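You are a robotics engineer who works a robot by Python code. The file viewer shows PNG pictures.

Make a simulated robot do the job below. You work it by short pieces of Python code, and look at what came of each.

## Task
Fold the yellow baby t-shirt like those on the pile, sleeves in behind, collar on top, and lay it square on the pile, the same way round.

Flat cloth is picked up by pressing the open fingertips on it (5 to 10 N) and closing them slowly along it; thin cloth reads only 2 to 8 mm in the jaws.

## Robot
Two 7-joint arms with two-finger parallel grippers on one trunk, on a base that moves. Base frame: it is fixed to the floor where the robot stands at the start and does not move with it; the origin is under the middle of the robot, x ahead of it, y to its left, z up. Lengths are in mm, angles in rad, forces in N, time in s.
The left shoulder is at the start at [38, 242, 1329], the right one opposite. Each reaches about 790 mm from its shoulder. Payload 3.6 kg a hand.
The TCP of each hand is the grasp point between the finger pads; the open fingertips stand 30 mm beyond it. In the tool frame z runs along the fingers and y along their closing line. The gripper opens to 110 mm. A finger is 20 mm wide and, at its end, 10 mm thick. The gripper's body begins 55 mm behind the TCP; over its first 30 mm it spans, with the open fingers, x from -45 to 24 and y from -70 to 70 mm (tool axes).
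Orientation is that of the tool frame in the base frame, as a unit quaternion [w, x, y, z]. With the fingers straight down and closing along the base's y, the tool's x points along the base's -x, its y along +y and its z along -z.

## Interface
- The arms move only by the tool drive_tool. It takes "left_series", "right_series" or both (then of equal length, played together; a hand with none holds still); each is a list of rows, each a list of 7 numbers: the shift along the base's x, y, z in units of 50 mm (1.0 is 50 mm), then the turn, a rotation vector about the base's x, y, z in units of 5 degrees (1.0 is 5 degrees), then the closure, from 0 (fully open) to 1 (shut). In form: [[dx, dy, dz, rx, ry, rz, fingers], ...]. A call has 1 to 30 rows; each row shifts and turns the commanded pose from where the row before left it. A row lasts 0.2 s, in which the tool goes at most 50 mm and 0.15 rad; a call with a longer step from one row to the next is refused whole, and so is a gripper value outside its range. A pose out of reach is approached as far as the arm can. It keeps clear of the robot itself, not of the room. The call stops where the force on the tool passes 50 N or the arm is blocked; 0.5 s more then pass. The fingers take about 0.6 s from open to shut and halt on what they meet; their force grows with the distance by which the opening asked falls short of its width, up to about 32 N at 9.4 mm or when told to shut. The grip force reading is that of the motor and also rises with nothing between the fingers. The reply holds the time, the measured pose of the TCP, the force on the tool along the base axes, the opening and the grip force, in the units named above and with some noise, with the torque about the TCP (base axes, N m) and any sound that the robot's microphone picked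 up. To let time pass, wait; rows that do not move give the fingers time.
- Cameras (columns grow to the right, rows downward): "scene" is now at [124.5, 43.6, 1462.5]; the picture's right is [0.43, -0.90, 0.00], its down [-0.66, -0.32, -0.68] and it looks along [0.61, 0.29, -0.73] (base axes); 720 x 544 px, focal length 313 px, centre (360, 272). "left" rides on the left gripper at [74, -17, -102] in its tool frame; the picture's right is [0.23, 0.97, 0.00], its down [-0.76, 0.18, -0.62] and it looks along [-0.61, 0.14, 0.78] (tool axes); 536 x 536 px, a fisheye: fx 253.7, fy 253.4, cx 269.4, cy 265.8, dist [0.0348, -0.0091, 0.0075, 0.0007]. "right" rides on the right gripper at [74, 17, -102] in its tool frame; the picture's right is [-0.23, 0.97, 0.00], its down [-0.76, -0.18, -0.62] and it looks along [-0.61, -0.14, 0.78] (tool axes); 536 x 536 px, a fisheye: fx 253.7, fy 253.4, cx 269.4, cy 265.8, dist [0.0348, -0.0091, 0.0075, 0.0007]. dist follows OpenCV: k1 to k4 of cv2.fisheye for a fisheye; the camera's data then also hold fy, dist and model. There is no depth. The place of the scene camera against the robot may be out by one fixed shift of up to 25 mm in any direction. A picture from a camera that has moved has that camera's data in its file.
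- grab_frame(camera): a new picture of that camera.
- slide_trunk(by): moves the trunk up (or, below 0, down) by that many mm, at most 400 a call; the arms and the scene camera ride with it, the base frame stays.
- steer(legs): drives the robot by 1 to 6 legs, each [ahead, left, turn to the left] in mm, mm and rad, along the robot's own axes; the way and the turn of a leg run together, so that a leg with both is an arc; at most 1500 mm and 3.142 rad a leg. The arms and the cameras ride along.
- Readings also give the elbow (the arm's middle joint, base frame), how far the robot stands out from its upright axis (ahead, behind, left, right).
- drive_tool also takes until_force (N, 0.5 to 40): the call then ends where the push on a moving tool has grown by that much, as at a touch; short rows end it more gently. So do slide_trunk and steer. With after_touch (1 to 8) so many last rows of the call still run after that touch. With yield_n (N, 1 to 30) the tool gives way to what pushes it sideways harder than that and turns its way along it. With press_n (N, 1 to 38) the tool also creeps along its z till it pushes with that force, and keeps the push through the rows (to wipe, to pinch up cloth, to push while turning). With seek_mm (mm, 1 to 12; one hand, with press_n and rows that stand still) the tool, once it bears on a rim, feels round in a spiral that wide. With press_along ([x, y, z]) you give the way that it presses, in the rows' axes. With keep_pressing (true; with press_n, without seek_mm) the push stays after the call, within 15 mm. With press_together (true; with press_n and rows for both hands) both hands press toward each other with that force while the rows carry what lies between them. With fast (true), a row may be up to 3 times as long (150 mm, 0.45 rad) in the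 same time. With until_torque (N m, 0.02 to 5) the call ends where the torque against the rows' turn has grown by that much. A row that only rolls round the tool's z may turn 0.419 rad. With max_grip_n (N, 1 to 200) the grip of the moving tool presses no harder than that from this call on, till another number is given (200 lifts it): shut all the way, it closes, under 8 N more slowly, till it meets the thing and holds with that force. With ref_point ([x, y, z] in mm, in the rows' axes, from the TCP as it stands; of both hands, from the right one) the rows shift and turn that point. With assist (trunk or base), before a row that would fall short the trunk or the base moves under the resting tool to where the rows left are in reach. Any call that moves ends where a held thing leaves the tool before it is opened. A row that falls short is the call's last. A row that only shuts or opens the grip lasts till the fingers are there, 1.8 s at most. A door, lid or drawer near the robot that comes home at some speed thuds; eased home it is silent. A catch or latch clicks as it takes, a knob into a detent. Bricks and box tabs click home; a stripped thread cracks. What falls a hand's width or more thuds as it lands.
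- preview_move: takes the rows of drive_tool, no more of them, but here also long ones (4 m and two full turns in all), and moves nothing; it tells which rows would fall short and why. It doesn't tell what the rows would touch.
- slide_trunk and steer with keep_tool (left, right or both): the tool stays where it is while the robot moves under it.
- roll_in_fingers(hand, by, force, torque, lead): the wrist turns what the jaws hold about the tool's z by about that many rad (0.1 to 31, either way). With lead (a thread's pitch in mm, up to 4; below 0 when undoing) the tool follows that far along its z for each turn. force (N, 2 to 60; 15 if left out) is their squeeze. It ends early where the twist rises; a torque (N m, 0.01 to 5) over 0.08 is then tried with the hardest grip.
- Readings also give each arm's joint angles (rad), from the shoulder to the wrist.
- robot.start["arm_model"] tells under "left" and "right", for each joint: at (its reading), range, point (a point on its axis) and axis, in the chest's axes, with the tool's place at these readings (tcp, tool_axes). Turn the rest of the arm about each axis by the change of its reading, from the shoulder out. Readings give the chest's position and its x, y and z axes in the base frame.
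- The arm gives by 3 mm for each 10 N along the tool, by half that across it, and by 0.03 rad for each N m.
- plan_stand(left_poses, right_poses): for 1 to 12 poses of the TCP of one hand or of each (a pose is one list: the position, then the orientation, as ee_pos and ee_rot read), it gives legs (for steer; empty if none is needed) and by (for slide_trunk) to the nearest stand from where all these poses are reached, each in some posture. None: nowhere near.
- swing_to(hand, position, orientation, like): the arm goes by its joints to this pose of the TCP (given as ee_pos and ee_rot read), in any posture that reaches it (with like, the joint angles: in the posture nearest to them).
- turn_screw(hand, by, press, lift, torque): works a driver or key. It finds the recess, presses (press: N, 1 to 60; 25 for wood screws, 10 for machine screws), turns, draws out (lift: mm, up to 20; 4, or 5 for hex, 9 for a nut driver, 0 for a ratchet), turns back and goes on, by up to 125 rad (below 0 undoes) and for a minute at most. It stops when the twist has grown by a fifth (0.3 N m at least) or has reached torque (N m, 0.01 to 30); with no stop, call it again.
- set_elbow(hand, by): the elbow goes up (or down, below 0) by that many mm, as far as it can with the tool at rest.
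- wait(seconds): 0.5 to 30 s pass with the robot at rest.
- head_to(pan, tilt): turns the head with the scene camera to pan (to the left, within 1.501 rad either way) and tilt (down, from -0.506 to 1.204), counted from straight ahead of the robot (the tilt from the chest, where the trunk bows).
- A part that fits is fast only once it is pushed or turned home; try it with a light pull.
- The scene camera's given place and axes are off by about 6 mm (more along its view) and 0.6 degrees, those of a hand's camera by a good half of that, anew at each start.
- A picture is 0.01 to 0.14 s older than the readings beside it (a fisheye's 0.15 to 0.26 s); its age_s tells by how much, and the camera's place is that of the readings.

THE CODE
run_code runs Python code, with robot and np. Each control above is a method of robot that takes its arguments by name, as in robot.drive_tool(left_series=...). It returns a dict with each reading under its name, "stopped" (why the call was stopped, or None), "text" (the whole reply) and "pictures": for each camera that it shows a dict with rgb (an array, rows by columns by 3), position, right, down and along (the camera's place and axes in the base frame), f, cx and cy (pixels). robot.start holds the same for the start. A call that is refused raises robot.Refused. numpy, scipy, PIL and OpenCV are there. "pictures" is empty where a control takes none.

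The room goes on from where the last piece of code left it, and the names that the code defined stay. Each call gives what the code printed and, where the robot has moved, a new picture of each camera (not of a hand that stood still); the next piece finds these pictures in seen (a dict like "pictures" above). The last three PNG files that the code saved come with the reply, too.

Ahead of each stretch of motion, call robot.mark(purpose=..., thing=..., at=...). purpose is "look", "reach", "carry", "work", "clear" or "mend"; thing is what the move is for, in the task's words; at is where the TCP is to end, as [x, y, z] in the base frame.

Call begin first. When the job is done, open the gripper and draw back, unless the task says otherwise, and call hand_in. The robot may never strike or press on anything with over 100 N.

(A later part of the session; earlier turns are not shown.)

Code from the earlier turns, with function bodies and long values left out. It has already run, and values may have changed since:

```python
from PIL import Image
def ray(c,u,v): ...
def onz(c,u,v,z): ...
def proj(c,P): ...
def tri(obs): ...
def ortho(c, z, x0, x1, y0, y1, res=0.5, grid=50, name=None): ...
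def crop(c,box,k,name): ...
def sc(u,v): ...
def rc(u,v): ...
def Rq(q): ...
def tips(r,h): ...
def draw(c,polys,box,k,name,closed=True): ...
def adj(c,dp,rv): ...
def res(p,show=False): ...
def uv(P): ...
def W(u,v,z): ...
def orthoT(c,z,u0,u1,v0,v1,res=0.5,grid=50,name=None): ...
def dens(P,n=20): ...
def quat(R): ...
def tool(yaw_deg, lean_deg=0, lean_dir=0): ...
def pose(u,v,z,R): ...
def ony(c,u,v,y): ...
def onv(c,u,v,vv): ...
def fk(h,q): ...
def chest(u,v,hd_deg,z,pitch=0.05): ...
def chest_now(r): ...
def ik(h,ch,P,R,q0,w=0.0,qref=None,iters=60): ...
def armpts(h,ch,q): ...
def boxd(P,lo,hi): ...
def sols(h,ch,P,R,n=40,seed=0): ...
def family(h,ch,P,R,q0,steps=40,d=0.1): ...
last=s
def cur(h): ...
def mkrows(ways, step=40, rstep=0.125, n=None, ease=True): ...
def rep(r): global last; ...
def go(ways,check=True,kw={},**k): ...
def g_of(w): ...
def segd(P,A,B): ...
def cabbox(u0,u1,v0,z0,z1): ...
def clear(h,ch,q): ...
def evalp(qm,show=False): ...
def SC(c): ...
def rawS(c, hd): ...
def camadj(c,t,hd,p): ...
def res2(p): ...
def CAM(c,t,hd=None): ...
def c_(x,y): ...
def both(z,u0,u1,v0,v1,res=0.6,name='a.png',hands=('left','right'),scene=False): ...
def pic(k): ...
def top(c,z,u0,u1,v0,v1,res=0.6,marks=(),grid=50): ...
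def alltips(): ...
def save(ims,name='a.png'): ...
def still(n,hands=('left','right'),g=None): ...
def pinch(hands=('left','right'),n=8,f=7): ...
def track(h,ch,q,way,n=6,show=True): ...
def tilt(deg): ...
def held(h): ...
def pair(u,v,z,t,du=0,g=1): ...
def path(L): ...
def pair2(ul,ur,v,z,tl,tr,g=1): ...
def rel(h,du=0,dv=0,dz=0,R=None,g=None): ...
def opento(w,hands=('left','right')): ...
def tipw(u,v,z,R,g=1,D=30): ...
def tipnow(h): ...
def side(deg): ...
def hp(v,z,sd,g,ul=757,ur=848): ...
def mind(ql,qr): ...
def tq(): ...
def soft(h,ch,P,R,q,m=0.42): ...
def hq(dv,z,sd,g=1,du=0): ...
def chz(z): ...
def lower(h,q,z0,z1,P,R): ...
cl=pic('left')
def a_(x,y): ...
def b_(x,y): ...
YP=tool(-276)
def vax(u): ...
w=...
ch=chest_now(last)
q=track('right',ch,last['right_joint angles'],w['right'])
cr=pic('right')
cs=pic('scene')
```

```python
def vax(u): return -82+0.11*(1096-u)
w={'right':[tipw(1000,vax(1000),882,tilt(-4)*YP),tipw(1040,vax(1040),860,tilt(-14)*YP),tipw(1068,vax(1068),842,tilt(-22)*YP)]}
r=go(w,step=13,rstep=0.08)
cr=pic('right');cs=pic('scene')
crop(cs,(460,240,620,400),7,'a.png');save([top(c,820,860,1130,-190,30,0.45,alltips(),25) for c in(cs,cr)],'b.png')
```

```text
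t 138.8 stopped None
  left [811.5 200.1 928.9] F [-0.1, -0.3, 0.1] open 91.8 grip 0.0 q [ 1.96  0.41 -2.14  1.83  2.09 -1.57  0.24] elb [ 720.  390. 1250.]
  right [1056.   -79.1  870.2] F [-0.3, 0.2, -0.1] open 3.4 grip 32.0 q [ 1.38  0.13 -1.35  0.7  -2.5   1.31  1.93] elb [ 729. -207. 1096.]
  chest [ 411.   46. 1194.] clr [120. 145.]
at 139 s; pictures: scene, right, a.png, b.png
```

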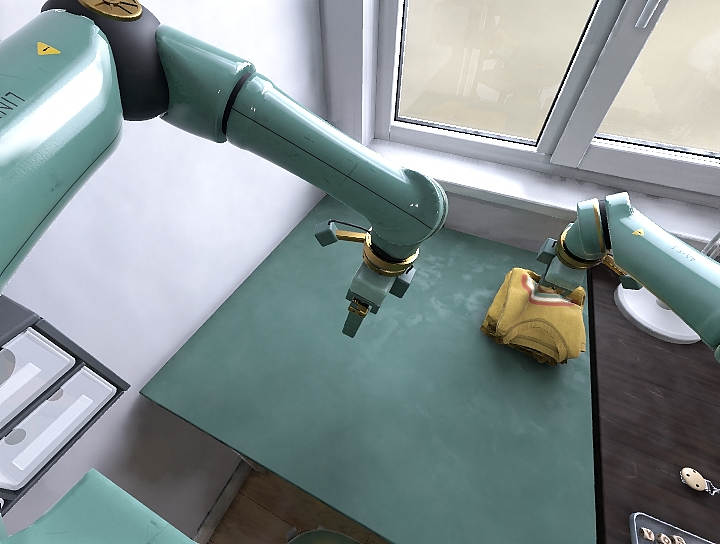

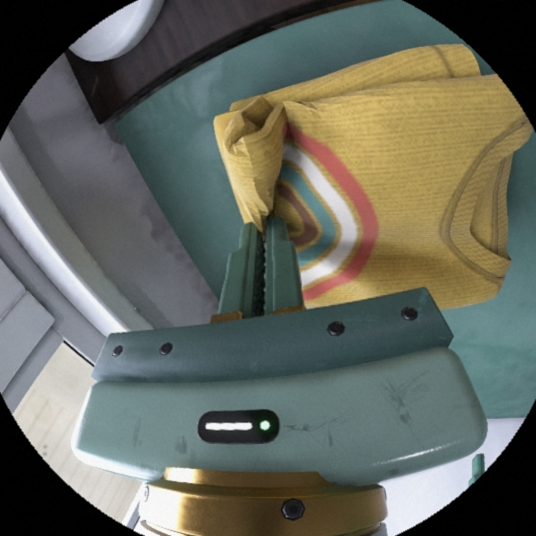

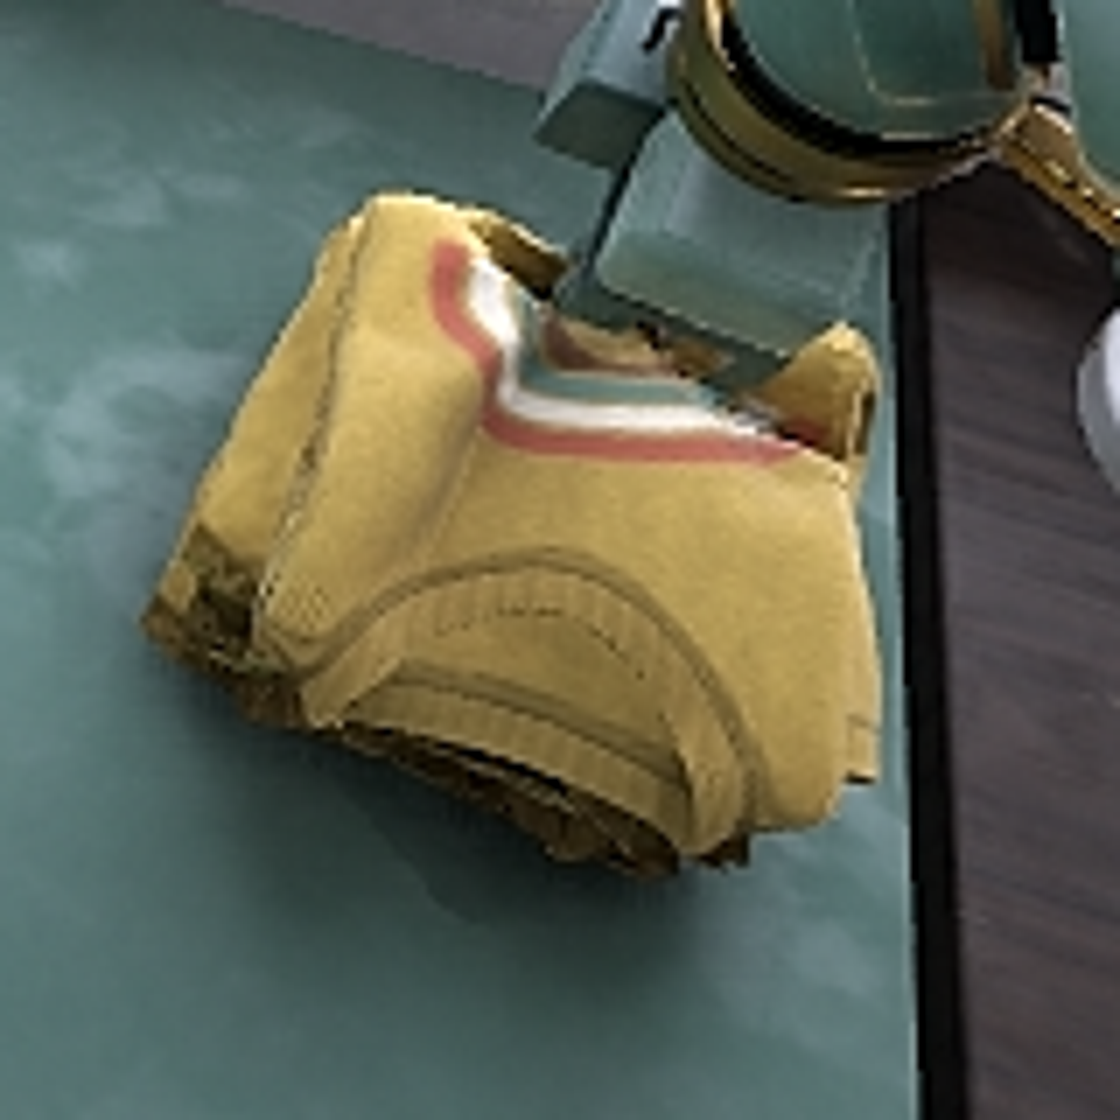

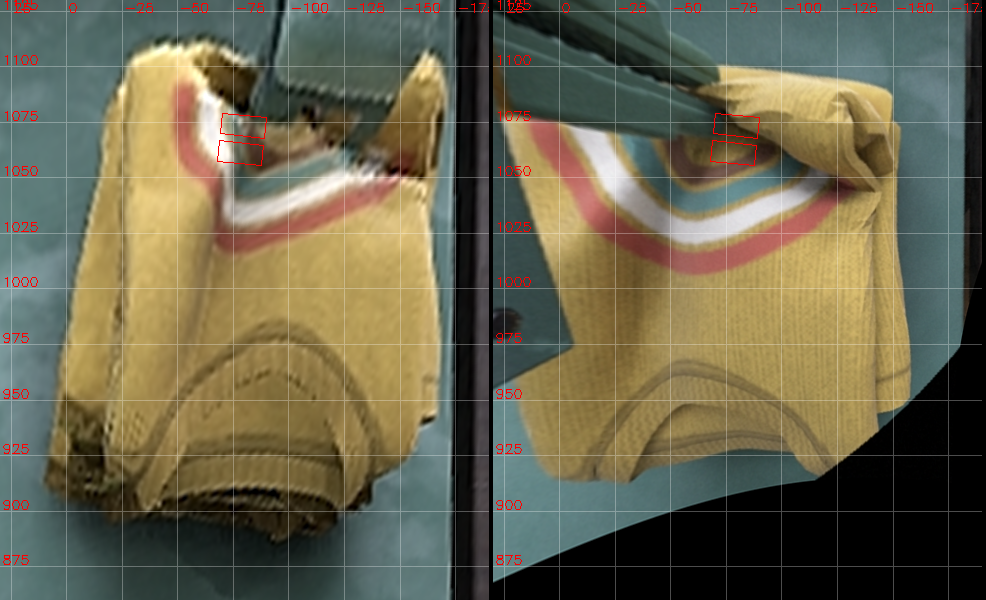

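```python
crop(cr,(330,20,536,330),4,'a.png')
def a_(x,y): return (cs,460+x/7-.5,240+y/7-.5)
csx=dict(cs);csx['position']=cs['position']+W(0,8,0)
for n,o in dict(tipL=[(csx,)+a_(322,728)[1:],(cr,502,289)],neck=[(csx,)+a_(540,553)[1:],(cr,441,226)],hemR=[(csx,)+a_(878,780)[1:],(cr,478,62)],red=[(csx,)+a_(505,447)[1:],(cr,378,233)]).items():
    P,e=tri(o);print(n,uv(P).round(),e)
for du,t in[(1088,-26),(1092,-28)]:
    print(robot.preview_move(**mkrows({'right':[tipw(du,-78,830,tilt(t)*tool(-284))]},step=10))['text'][:150])
```

```text
tipL [909. -21. 824.] [array([-3.6, -6.7]), array([ 12.3, -13.4])]
neck [969. -71. 835.] [array([-0.5, -0.9]), array([ 1.9, -2.5])]
hemR [ 943. -153.  821.] [array([-3. , -1.7]), array([ 3.2, -9.8])]
red [1006.  -62.  830.] [array([-0., -0.]), array([ 0.1, -0.1])]
every row is in reach
every row is in reach
at 143 s; pictures: scene, a.png
```

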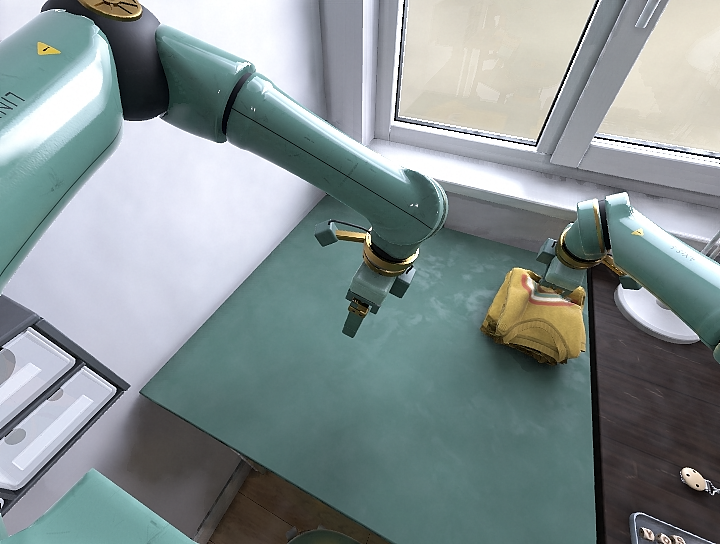

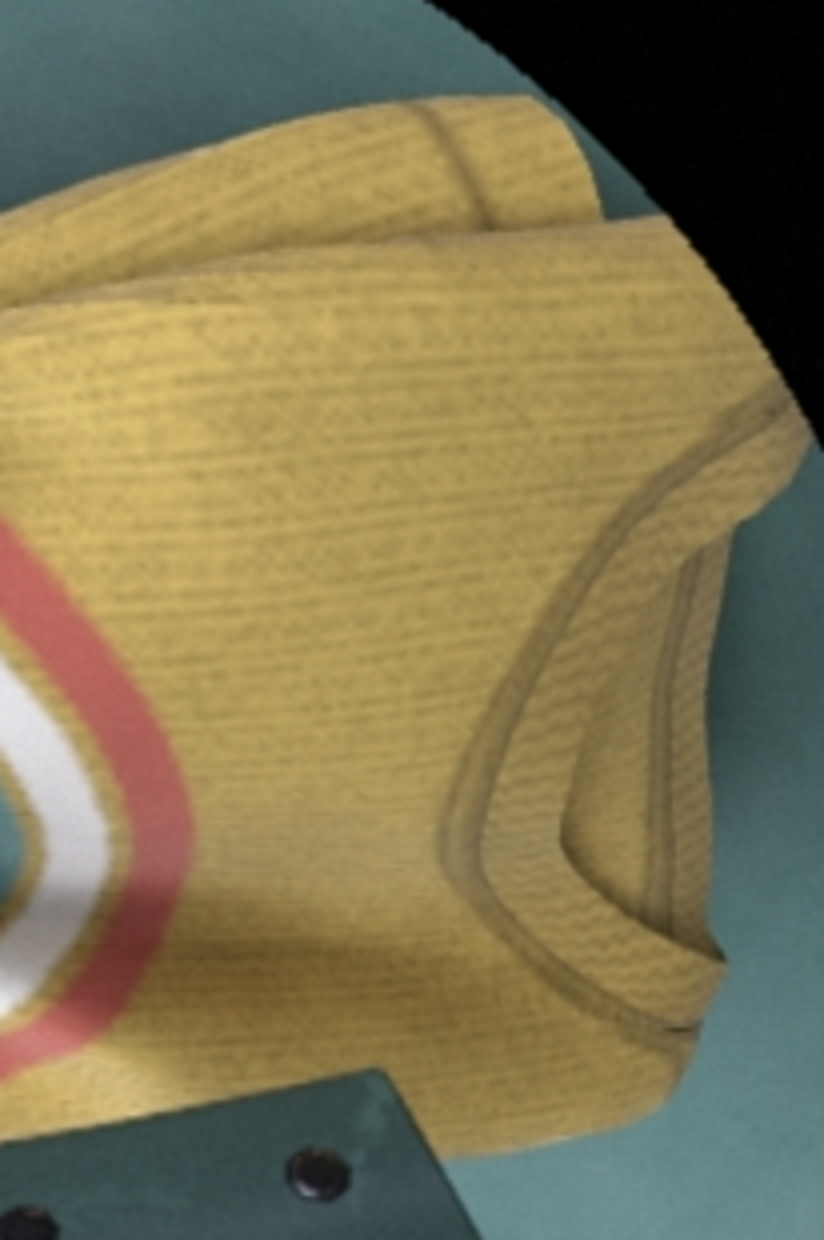

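```python
YP2=tool(-283)
r=go({'right':[tipw(1080,-77,838,tilt(-23)*tool(-280)),tipw(1089,-77,829,tilt(-24)*YP2)]},n=5)
cr=pic('right');cs=pic('scene')
crop(cs,(460,240,620,400),7,'a.png');save([top(c,825,860,1130,-190,30,0.45,alltips(),25) for c in(cs,cr)],'b.png')
for du,dz,t in[(8,10,-26),(14,25,-28),(10,60,-28)]:
    print(robot.preview_move(**mkrows({'right':[tipw(1089+du,-78,829+dz,tilt(t)*YP2)]},step=10))['text'][:150])
```

```text
t 148.4 stopped None
  left [811.4 200.3 928.9] F [-0.1, -0.3, 0.0] open 91.8 grip 0.1 q [ 1.96  0.41 -2.14  1.83  2.09 -1.57  0.24] elb [ 720.  390. 1250.]
  right [1076.3  -76.6  856.3] F [-0.7, 0.2, 1.3] open 3.4 grip 31.9 q [ 1.4  -0.08 -1.26  0.25 -2.45  1.12  1.89] elb [ 727. -141. 1105.]
  chest [ 411.   47. 1194.] clr [120. 145.]
every row is in reach
every row is in reach
every row is in reach
at 150 s; pictures: scene, right, a.png, b.png
```

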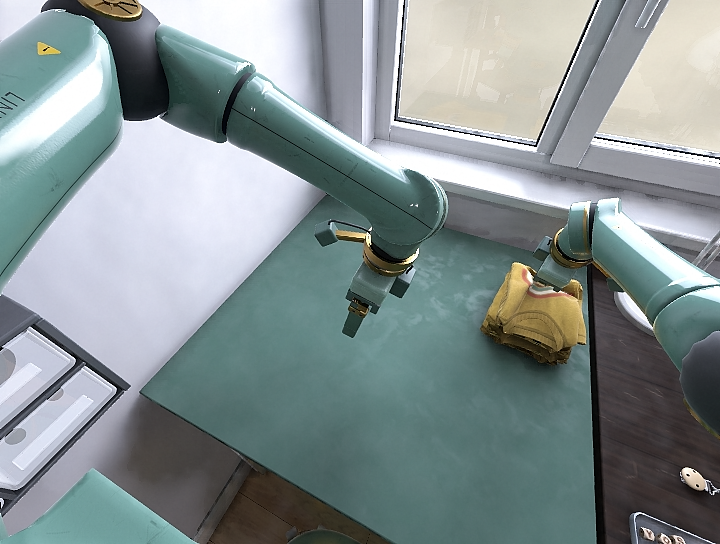

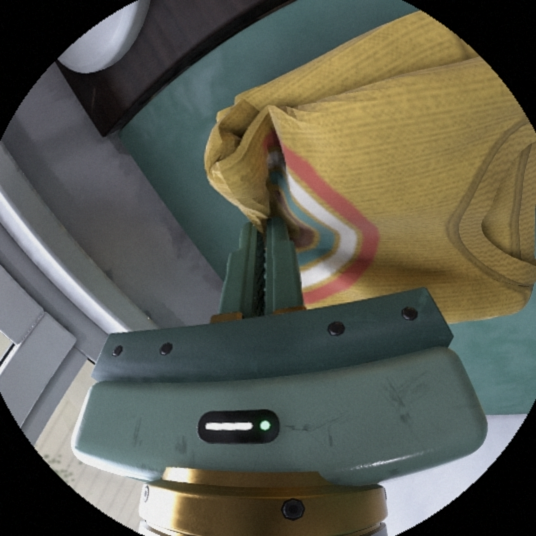

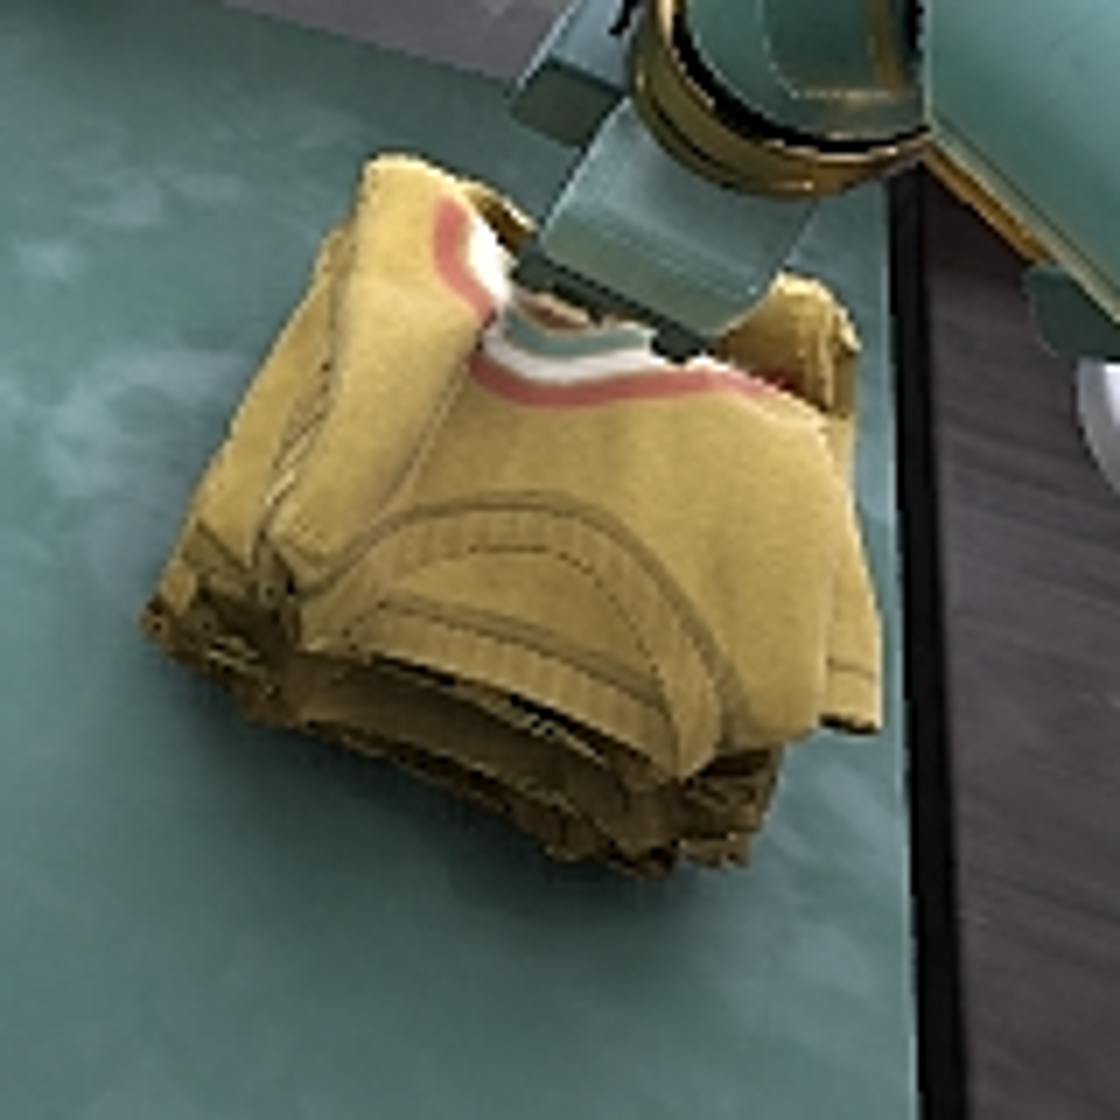

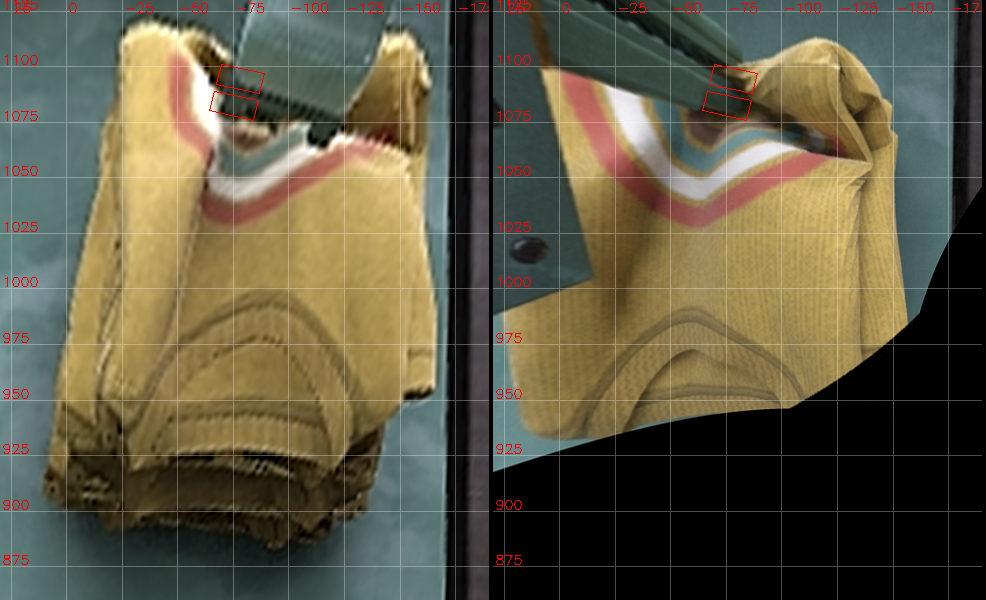

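```python
robot.mark(purpose='clear',thing='yellow baby t-shirt on the pile',at=list(W(1030,-85,935)))
opento(16,('right',))
g=g_of(16)
w={'right':[tipw(1099,-78,836,tilt(-28)*YP2,g),tipw(1108,-79,852,tilt(-31)*YP2,g),tipw(1100,-80,885,tilt(-28)*YP2,g),tipw(1050,-85,915,tilt(-15)*YP,g_of(30))]}
r=go(w,step=16,rstep=0.08)
cr=pic('right');cs=pic('scene')
crop(cs,(460,240,620,400),7,'a.png');save([top(c,828,860,1130,-190,30,0.45,(),25) for c in(cs,cr)],'b.png')
```

```text
t 150.3 stopped None
  left [811.6 200.2 928.9] F [0.0, -0.3, -0.1] open 91.8 grip 0.0 q [ 1.96  0.41 -2.14  1.83  2.09 -1.57  0.24] elb [ 720.  390. 1250.]
  right [1076.7  -77.2  856.1] F [0.8, 0.4, 2.0] open 15.3 grip 0.1 q [ 1.4  -0.09 -1.25  0.23 -2.44  1.12  1.88] elb [ 728. -138. 1106.]
  chest [ 411.   46. 1194.] clr [120. 145.]
t 152.7 stopped None
  left [811.5 200.  928.8] F [-0.2, -0.4, 0.0] open 91.8 grip 0.1 q [ 1.96  0.41 -2.14  1.83  2.09 -1.57  0.24] elb [ 720.  390. 1250.]
  right [1042.3  -85.8  943.9] F [-0.2, 0.5, -0.2] open 28.6 grip 0.0 q [ 1.56  0.19 -1.46  0.8  -2.35  1.56  1.84] elb [ 739. -225. 1146.]
  chest [ 411.   46. 1194.] clr [120. 145.]
at 153 s; pictures: scene, right, a.png, b.png
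```

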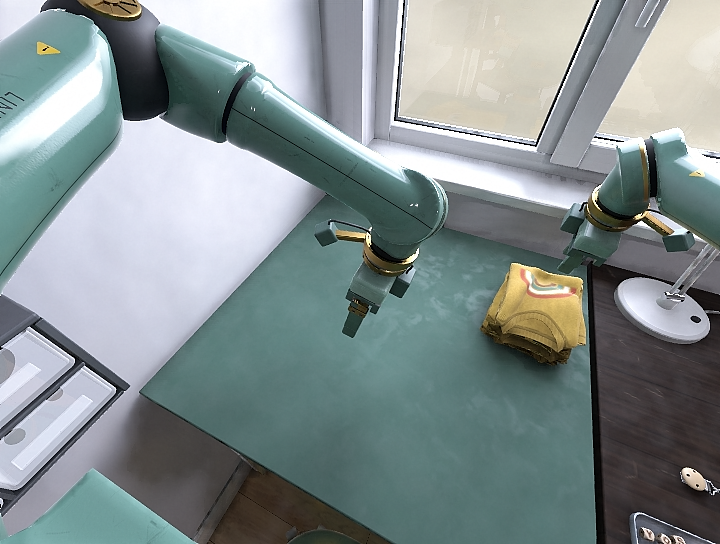

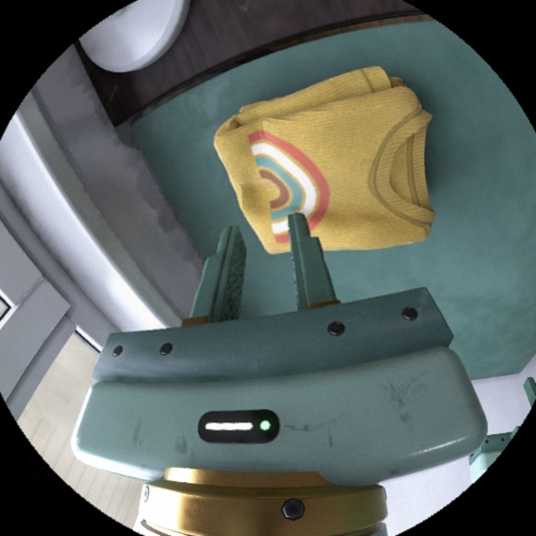

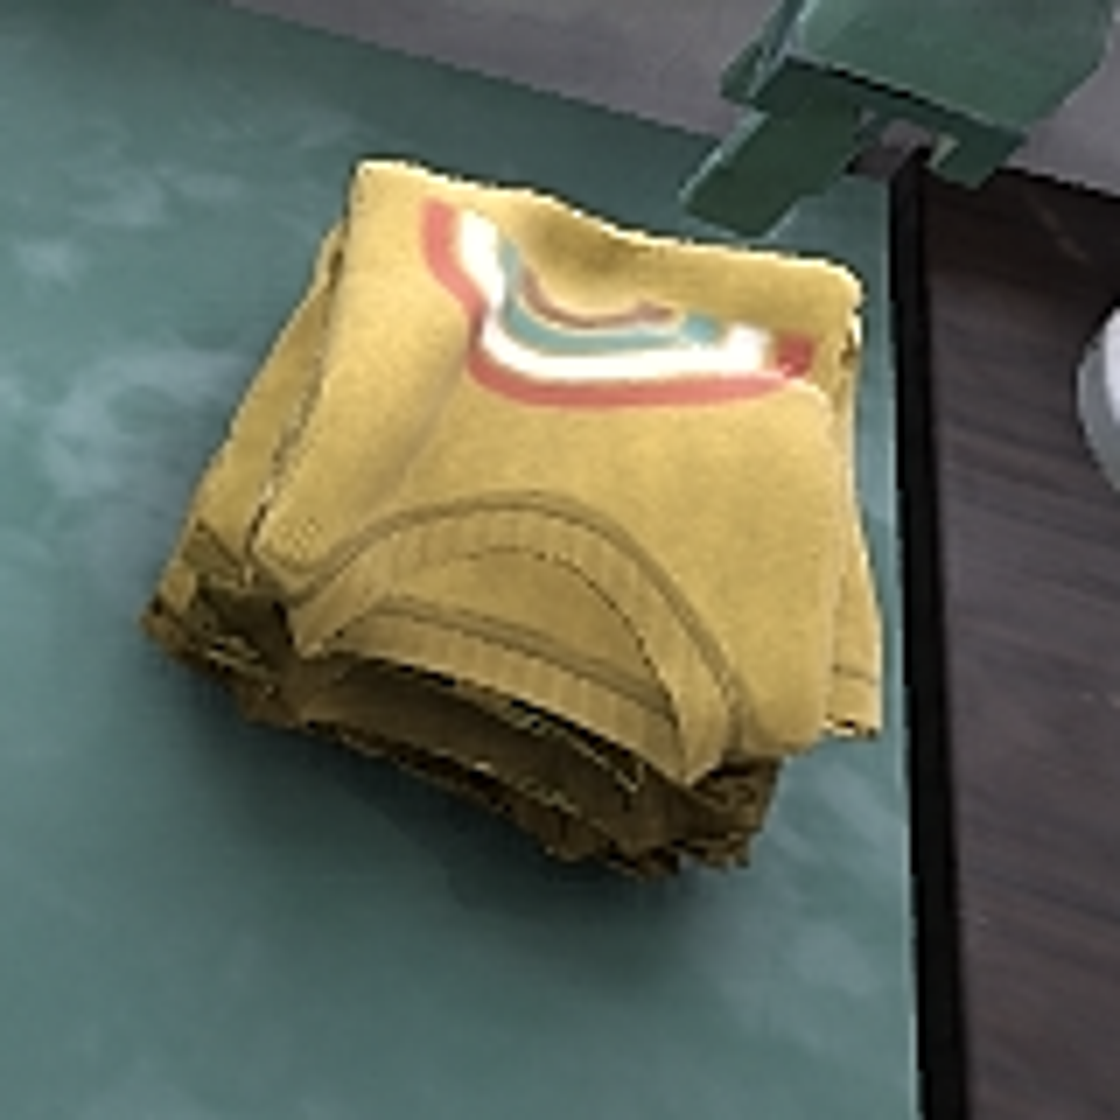

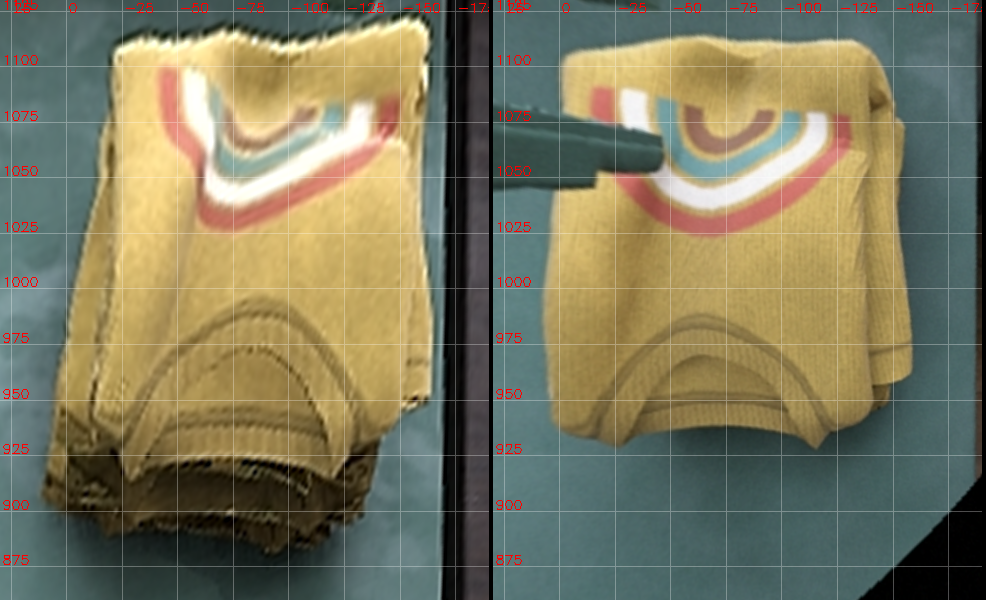

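```python
crop(cr,(200,50,450,270),5,'a.png')
R8=cr;S8=cs
# other views: the left camera where it stands
cl=pic('left');Image.fromarray(cl['rgb']).resize((1072,1072),Image.BICUBIC).save('b.png')
```

```text
at 153 s; pictures: a.png, b.png
```

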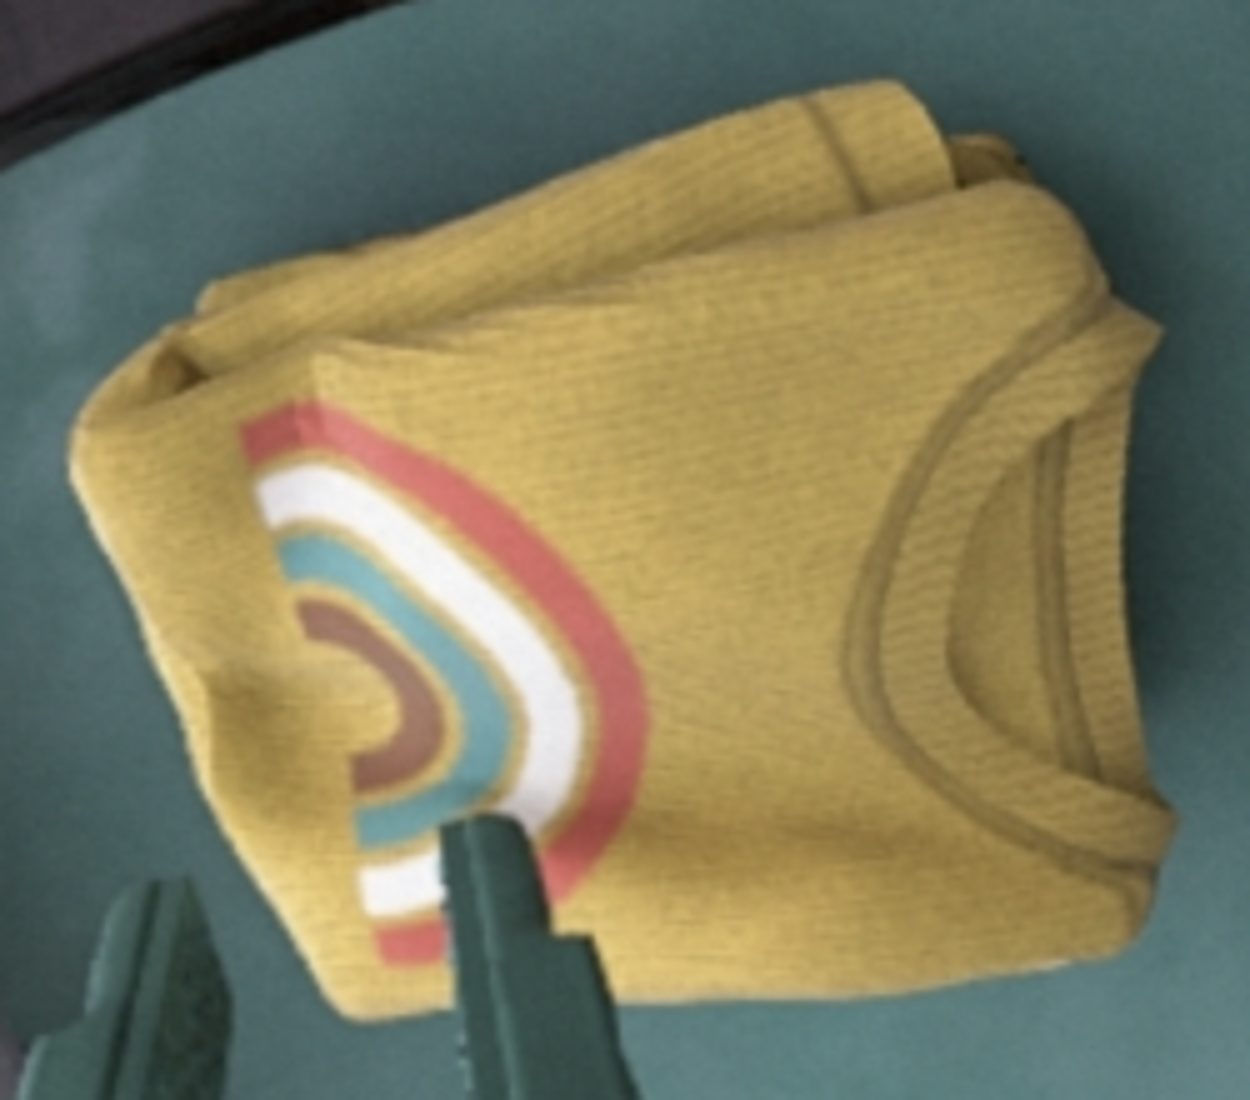

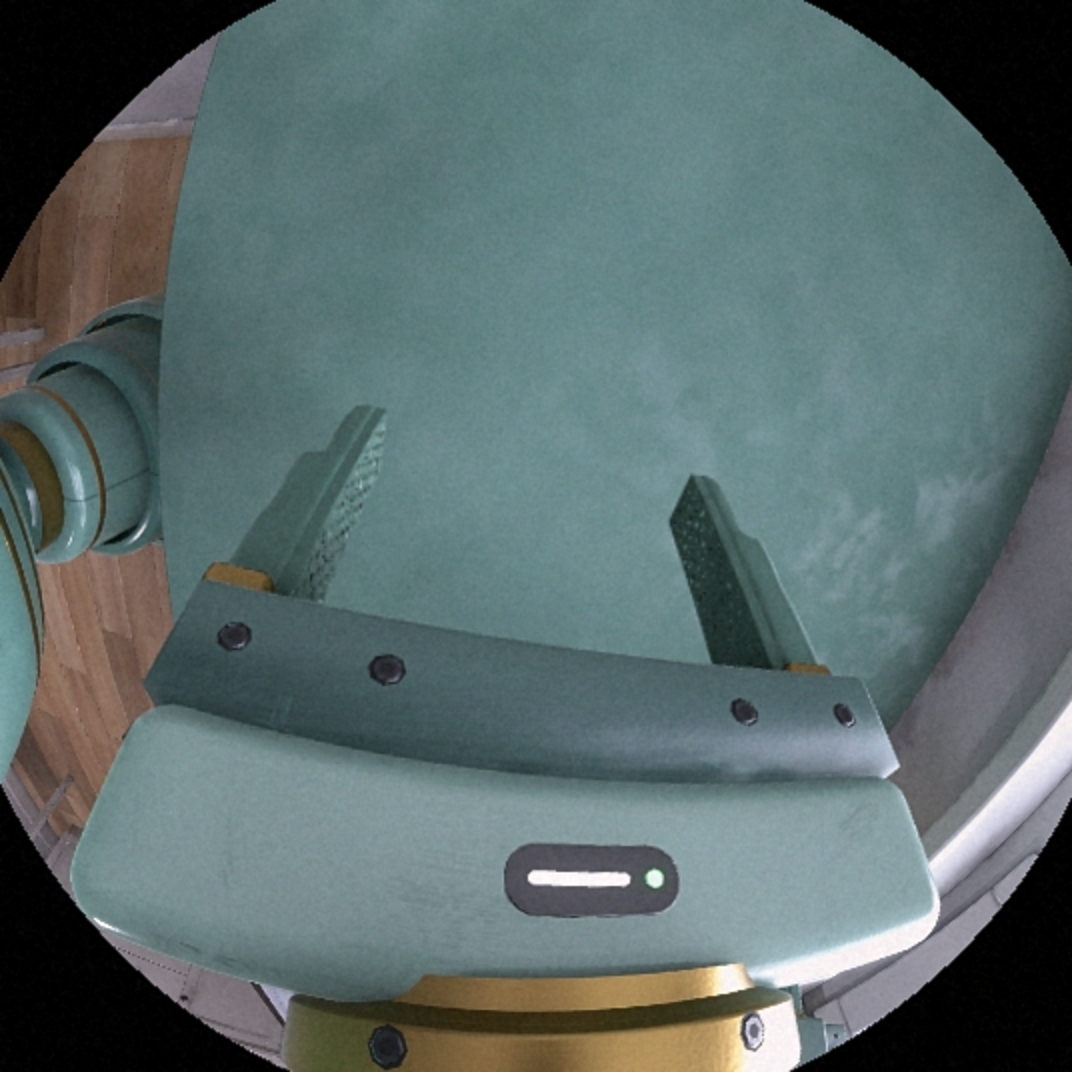

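```python
csx=dict(cs);csx['position']=cs['position']+W(2,11,0)
def a_(x,y): return (csx,460+x/7-.5,240+y/7-.5)
def b_(x,y): return (cr,200+x/5-.5,50+y/5-.5)
pts=dict(tipL=[(308,658),(1178,822)],tipR=[(687,785),(1165,330)],neck=[(535,497),(843,640)],redR=[(815,338),(238,428)],redL=[(424,198),(382,965)],brownR=[(668,307),(297,603)],farR=[(858,275),(72,440)],farL=[(362,162),(345,1018)],hemR=[(880,735),(897,82)],hemline=[(880,678),(805,98)],kink=[(825,385),(315,352)],dent=[(545,207),(205,690)])
for n,(a,b) in pts.items():
    P,e=tri([a_(*a),b_(*b)]);print(n,uv(P).round(),e)
pile=[W(*p,809) for p in[(1103,-13),(1091,-149),(936,-135),(920,-105),(928,-21),(955,8)]]
draw(cr,[dens(pile,8)],(200,50,450,270),4,'a.png');draw(csx,[dens(pile,8)],(460,240,620,400),6,'b.png')
```

```text
tipL [925. -20. 818.] [array([-0.4, -0.6]), array([ 0.6, -1. ])]
tipR [ 925. -113.  818.] [array([0.1, 0.1]), array([-0.1,  0.3])]
neck [989. -69. 831.] [array([0.8, 1.1]), array([-1.2,  2.5])]
redR [1072. -132.  843.] [array([-0.,  0.]), array([-0., -0.])]
redL [1084.  -26.  844.] [array([-0. , -0.1]), array([ 0.2, -0.3])]
brownR [1078.  -98.  834.] [array([0.1, 0.1]), array([-0.1,  0.2])]
farR [1096. -140.  849.] [array([-0.1, -0.2]), array([ 0.2, -0.4])]
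farL [1100.   -9.  837.] [array([-0. , -0.1]), array([ 0.1, -0.2])]
hemR [ 961. -158.  818.] [array([0.1, 0.1]), array([-0.1,  0.3])]
hemline [ 976. -157.  822.] [array([0.5, 0.4]), array([-0.3,  1.2])]
kink [1058. -138.  838.] [array([0.7, 0.7]), array([-0.7,  2. ])]
dent [1120.  -72.  813.] [array([1.4, 3.7]), array([-3.9,  7.1])]
at 153 s; pictures: a.png, b.png
```

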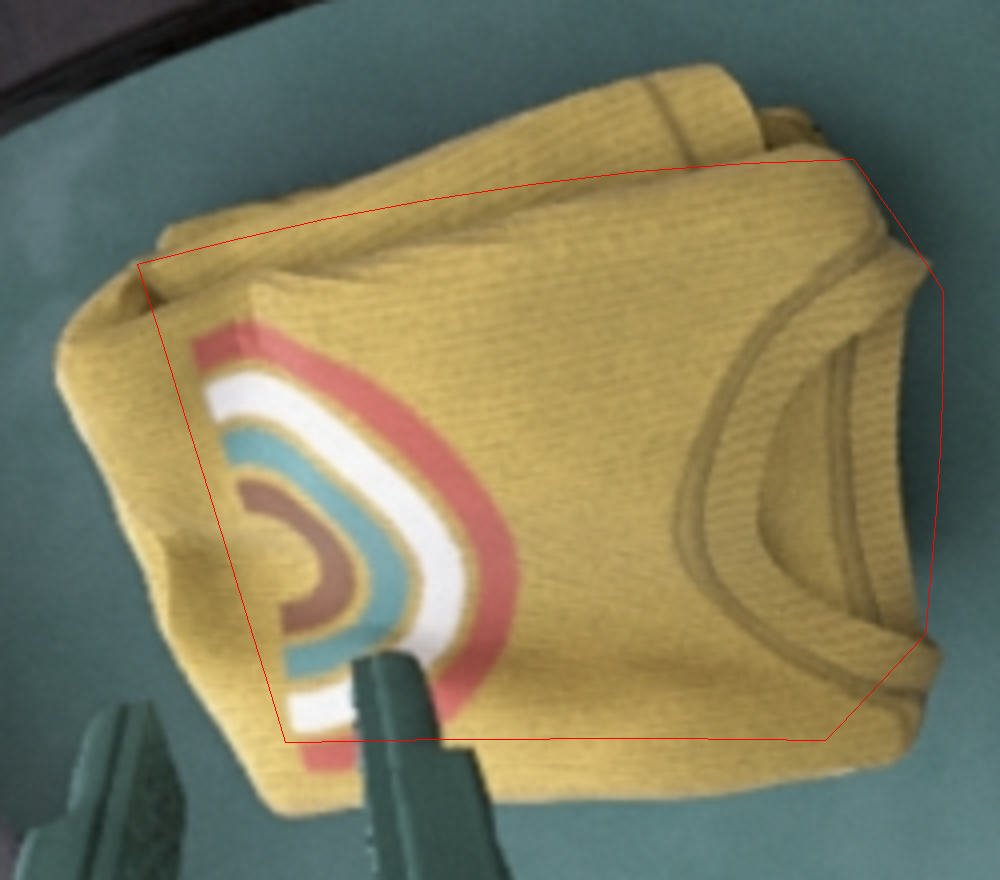

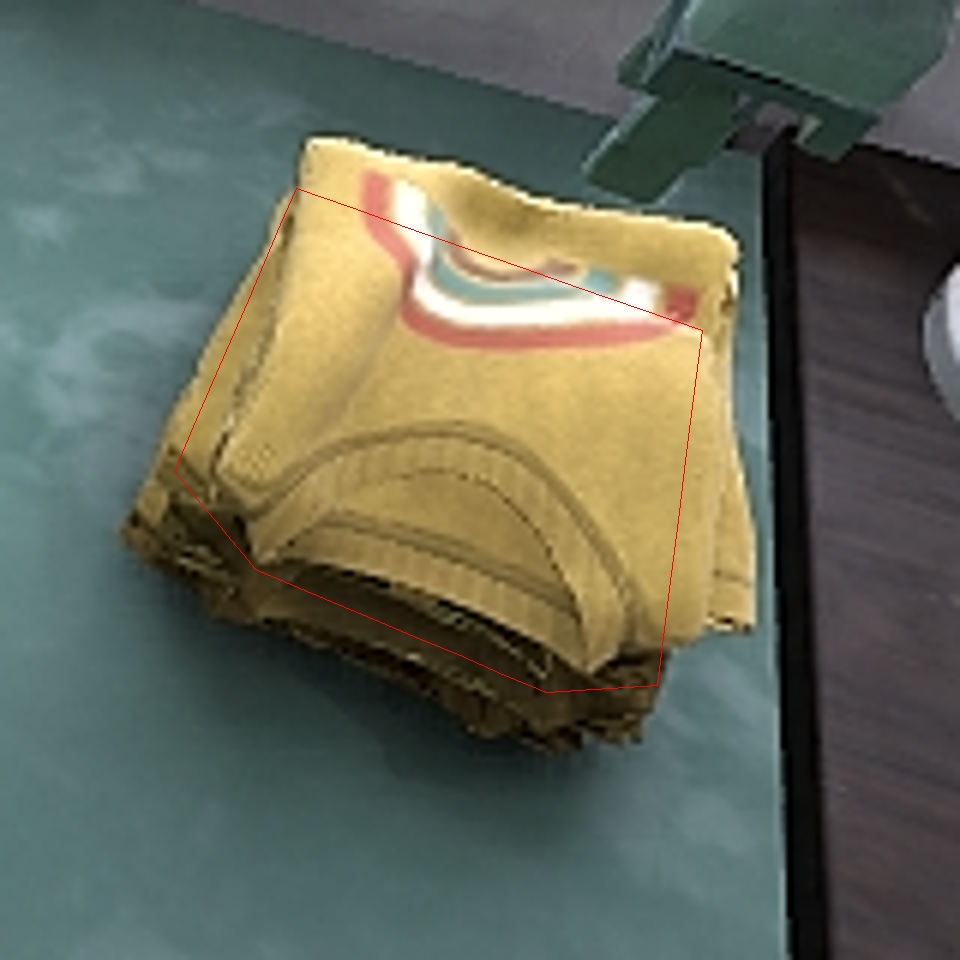

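```python
robot.mark(purpose='work',thing='yellow baby t-shirt, pat the raised corner flat',at=list(W(1074,-128,850)))
Rp=tilt(-25)*YP;g=g_of(13)
w={'right':[tipw(1072,-122,872,tilt(-22)*YP,g),tipw(1082,-128,848,Rp,g),tipw(1088,-128,825,Rp,g)]}
r=go(w,step=14,rstep=0.08)
tq()
robot.mark(purpose='reach',thing='yellow baby t-shirt, jutting hem',at=list(W(985,-178,845)))
g=g_of(40)
w={'right':[tipw(1086,-130,862,Rp,g_of(13)),tipw(1050,-158,880,tilt(-14)*YP,g_of(26)),tipw(995,-180,855,tilt(-2)*YP,g),tipw(992,-182,830,YP,g)]}
r=go(w,step=20,rstep=0.1)
cr=pic('right');cs=pic('scene')
crop(cs,(460,240,620,400),7,'a.png');save([top(c,818,860,1130,-210,30,0.45,alltips(),25) for c in(cs,cr)],'b.png')
```

```text
t 155.2 stopped None
  left [810.1 200.5 929.5] F [0.1, -0.3, 0.1] open 91.8 grip 0.1 q [ 1.96  0.41 -2.14  1.83  2.09 -1.57  0.24] elb [ 720.  390. 1250.]
  right [1074.4 -127.1  857.2] F [-2.5, -1.6, 9.8] open 12.2 grip 0.1 q [ 1.38  0.16 -1.38  0.59 -2.39  1.15  1.87] elb [ 728. -218. 1094.]
  chest [ 410.   47. 1194.] clr [120. 145.]
left tip [810.1 208.2 900.5] torque uv [0.05 0.01 0.01] F [ 0.  -0.3  0.1]
right tip [1087.1 -127.   830. ] torque uv [-0.14  0.09 -0.03] F [-2.8 -1.   9.8]
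t 157.8 stopped None
  left [811.5 200.3 928.8] F [0.1, -0.2, -0.1] open 91.8 grip 0.0 q [ 1.96  0.41 -2.14  1.83  2.09 -1.57  0.24] elb [ 720.  390. 1250.]
  right [ 993.3 -182.5  854.8] F [-0.2, 0.1, -0.1] open 39.8 grip 0.1 q [ 1.43  0.34 -1.49  0.75 -2.23  1.63  1.61] elb [ 723. -271. 1109.]
  chest [ 411.   46. 1194.] clr [120. 145.]
at 158 s; pictures: scene, right, a.png, b.png
```

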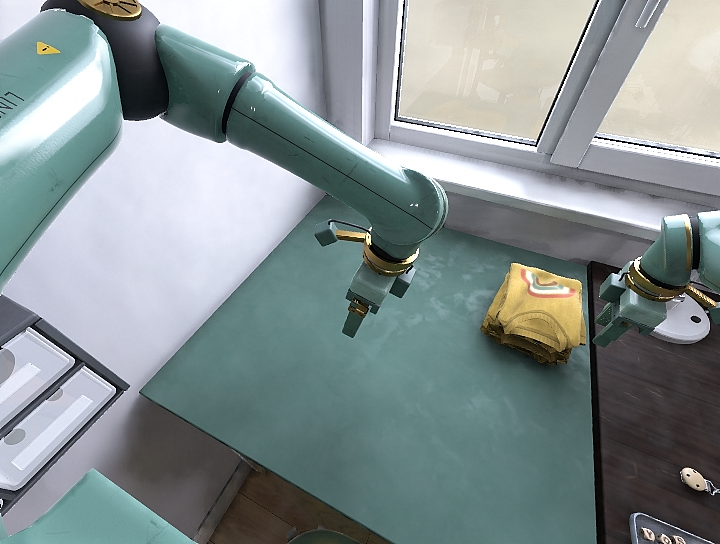

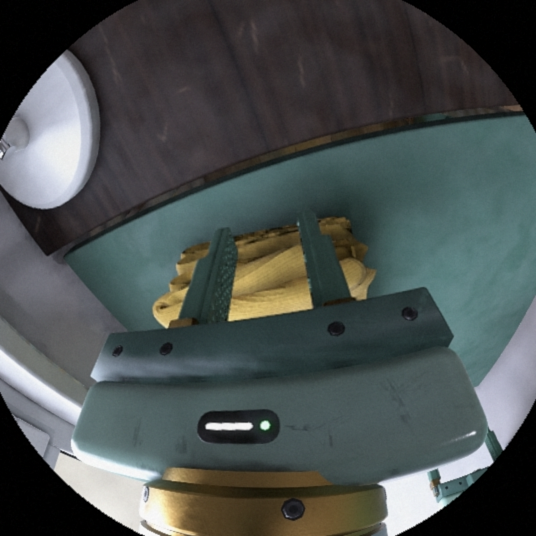

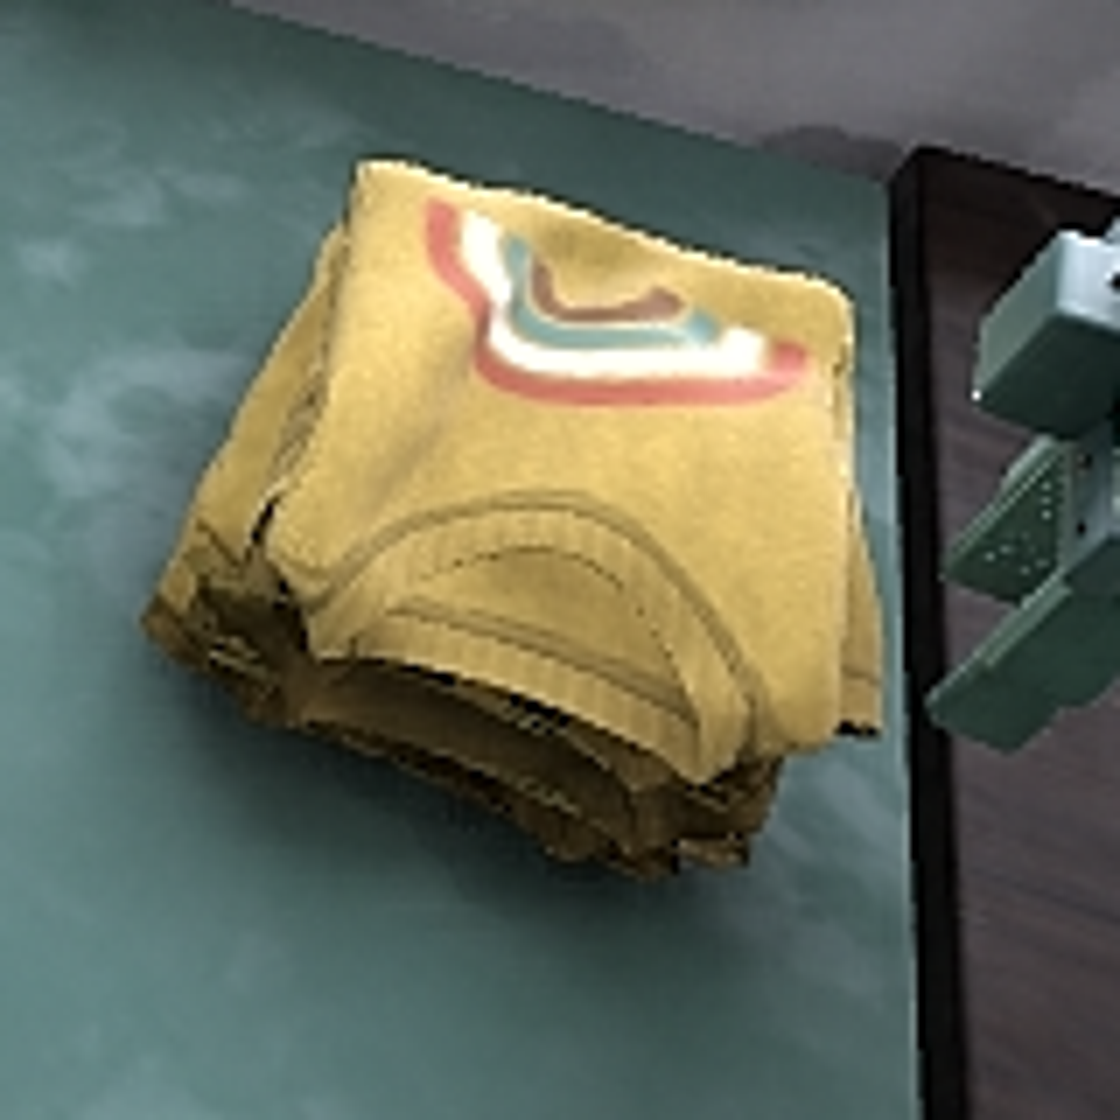

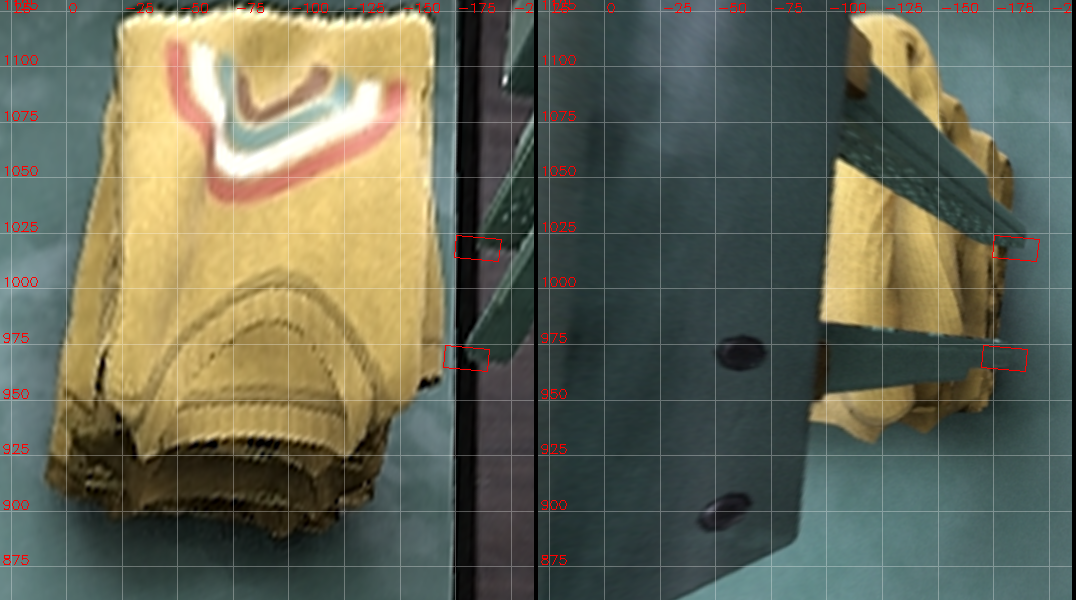

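```python
crop(cr,(140,190,400,340),5,'c.png')
robot.mark(purpose='work',thing='yellow baby t-shirt, square the hem with the pile',at=list(W(1000,-153,840)))
w={'right':[tipw(998,-177,811,YP,g),tipw(1000,-165,809,YP,g),tipw(1001,-153,809,YP,g)]}
r=go(w,step=7,kw=dict(until_force=4))
tq()
cr=pic('right');cs=pic('scene')
crop(cs,(460,240,620,400),7,'a.png');crop(cr,(120,190,420,340),4,'b.png')
```

```text
t 160.0 stopped None
  left [811.4 200.2 928.8] F [0.1, -0.3, -0.1] open 91.8 grip 0.1 q [ 1.96  0.41 -2.14  1.83  2.09 -1.57  0.24] elb [ 720.  390. 1250.]
  right [1001.  -152.7  838.7] F [-0.5, -0.7, 0.4] open 39.8 grip 0.1 q [ 1.42  0.17 -1.49  0.51 -2.22  1.6   1.56] elb [ 730. -220. 1103.]
  chest [ 411.   46. 1194.] clr [120. 145.]
left tip [811.3 208.  899.8] torque uv [0.05 0.01 0.01] F [ 0.  -0.3 -0.1]
right tip [1000.8 -152.8  808.7] torque uv [-0.06 -0.02  0.02] F [-0.6 -0.6  0.4]
at 160 s; pictures: scene, right, c.png, a.png, b.png
```

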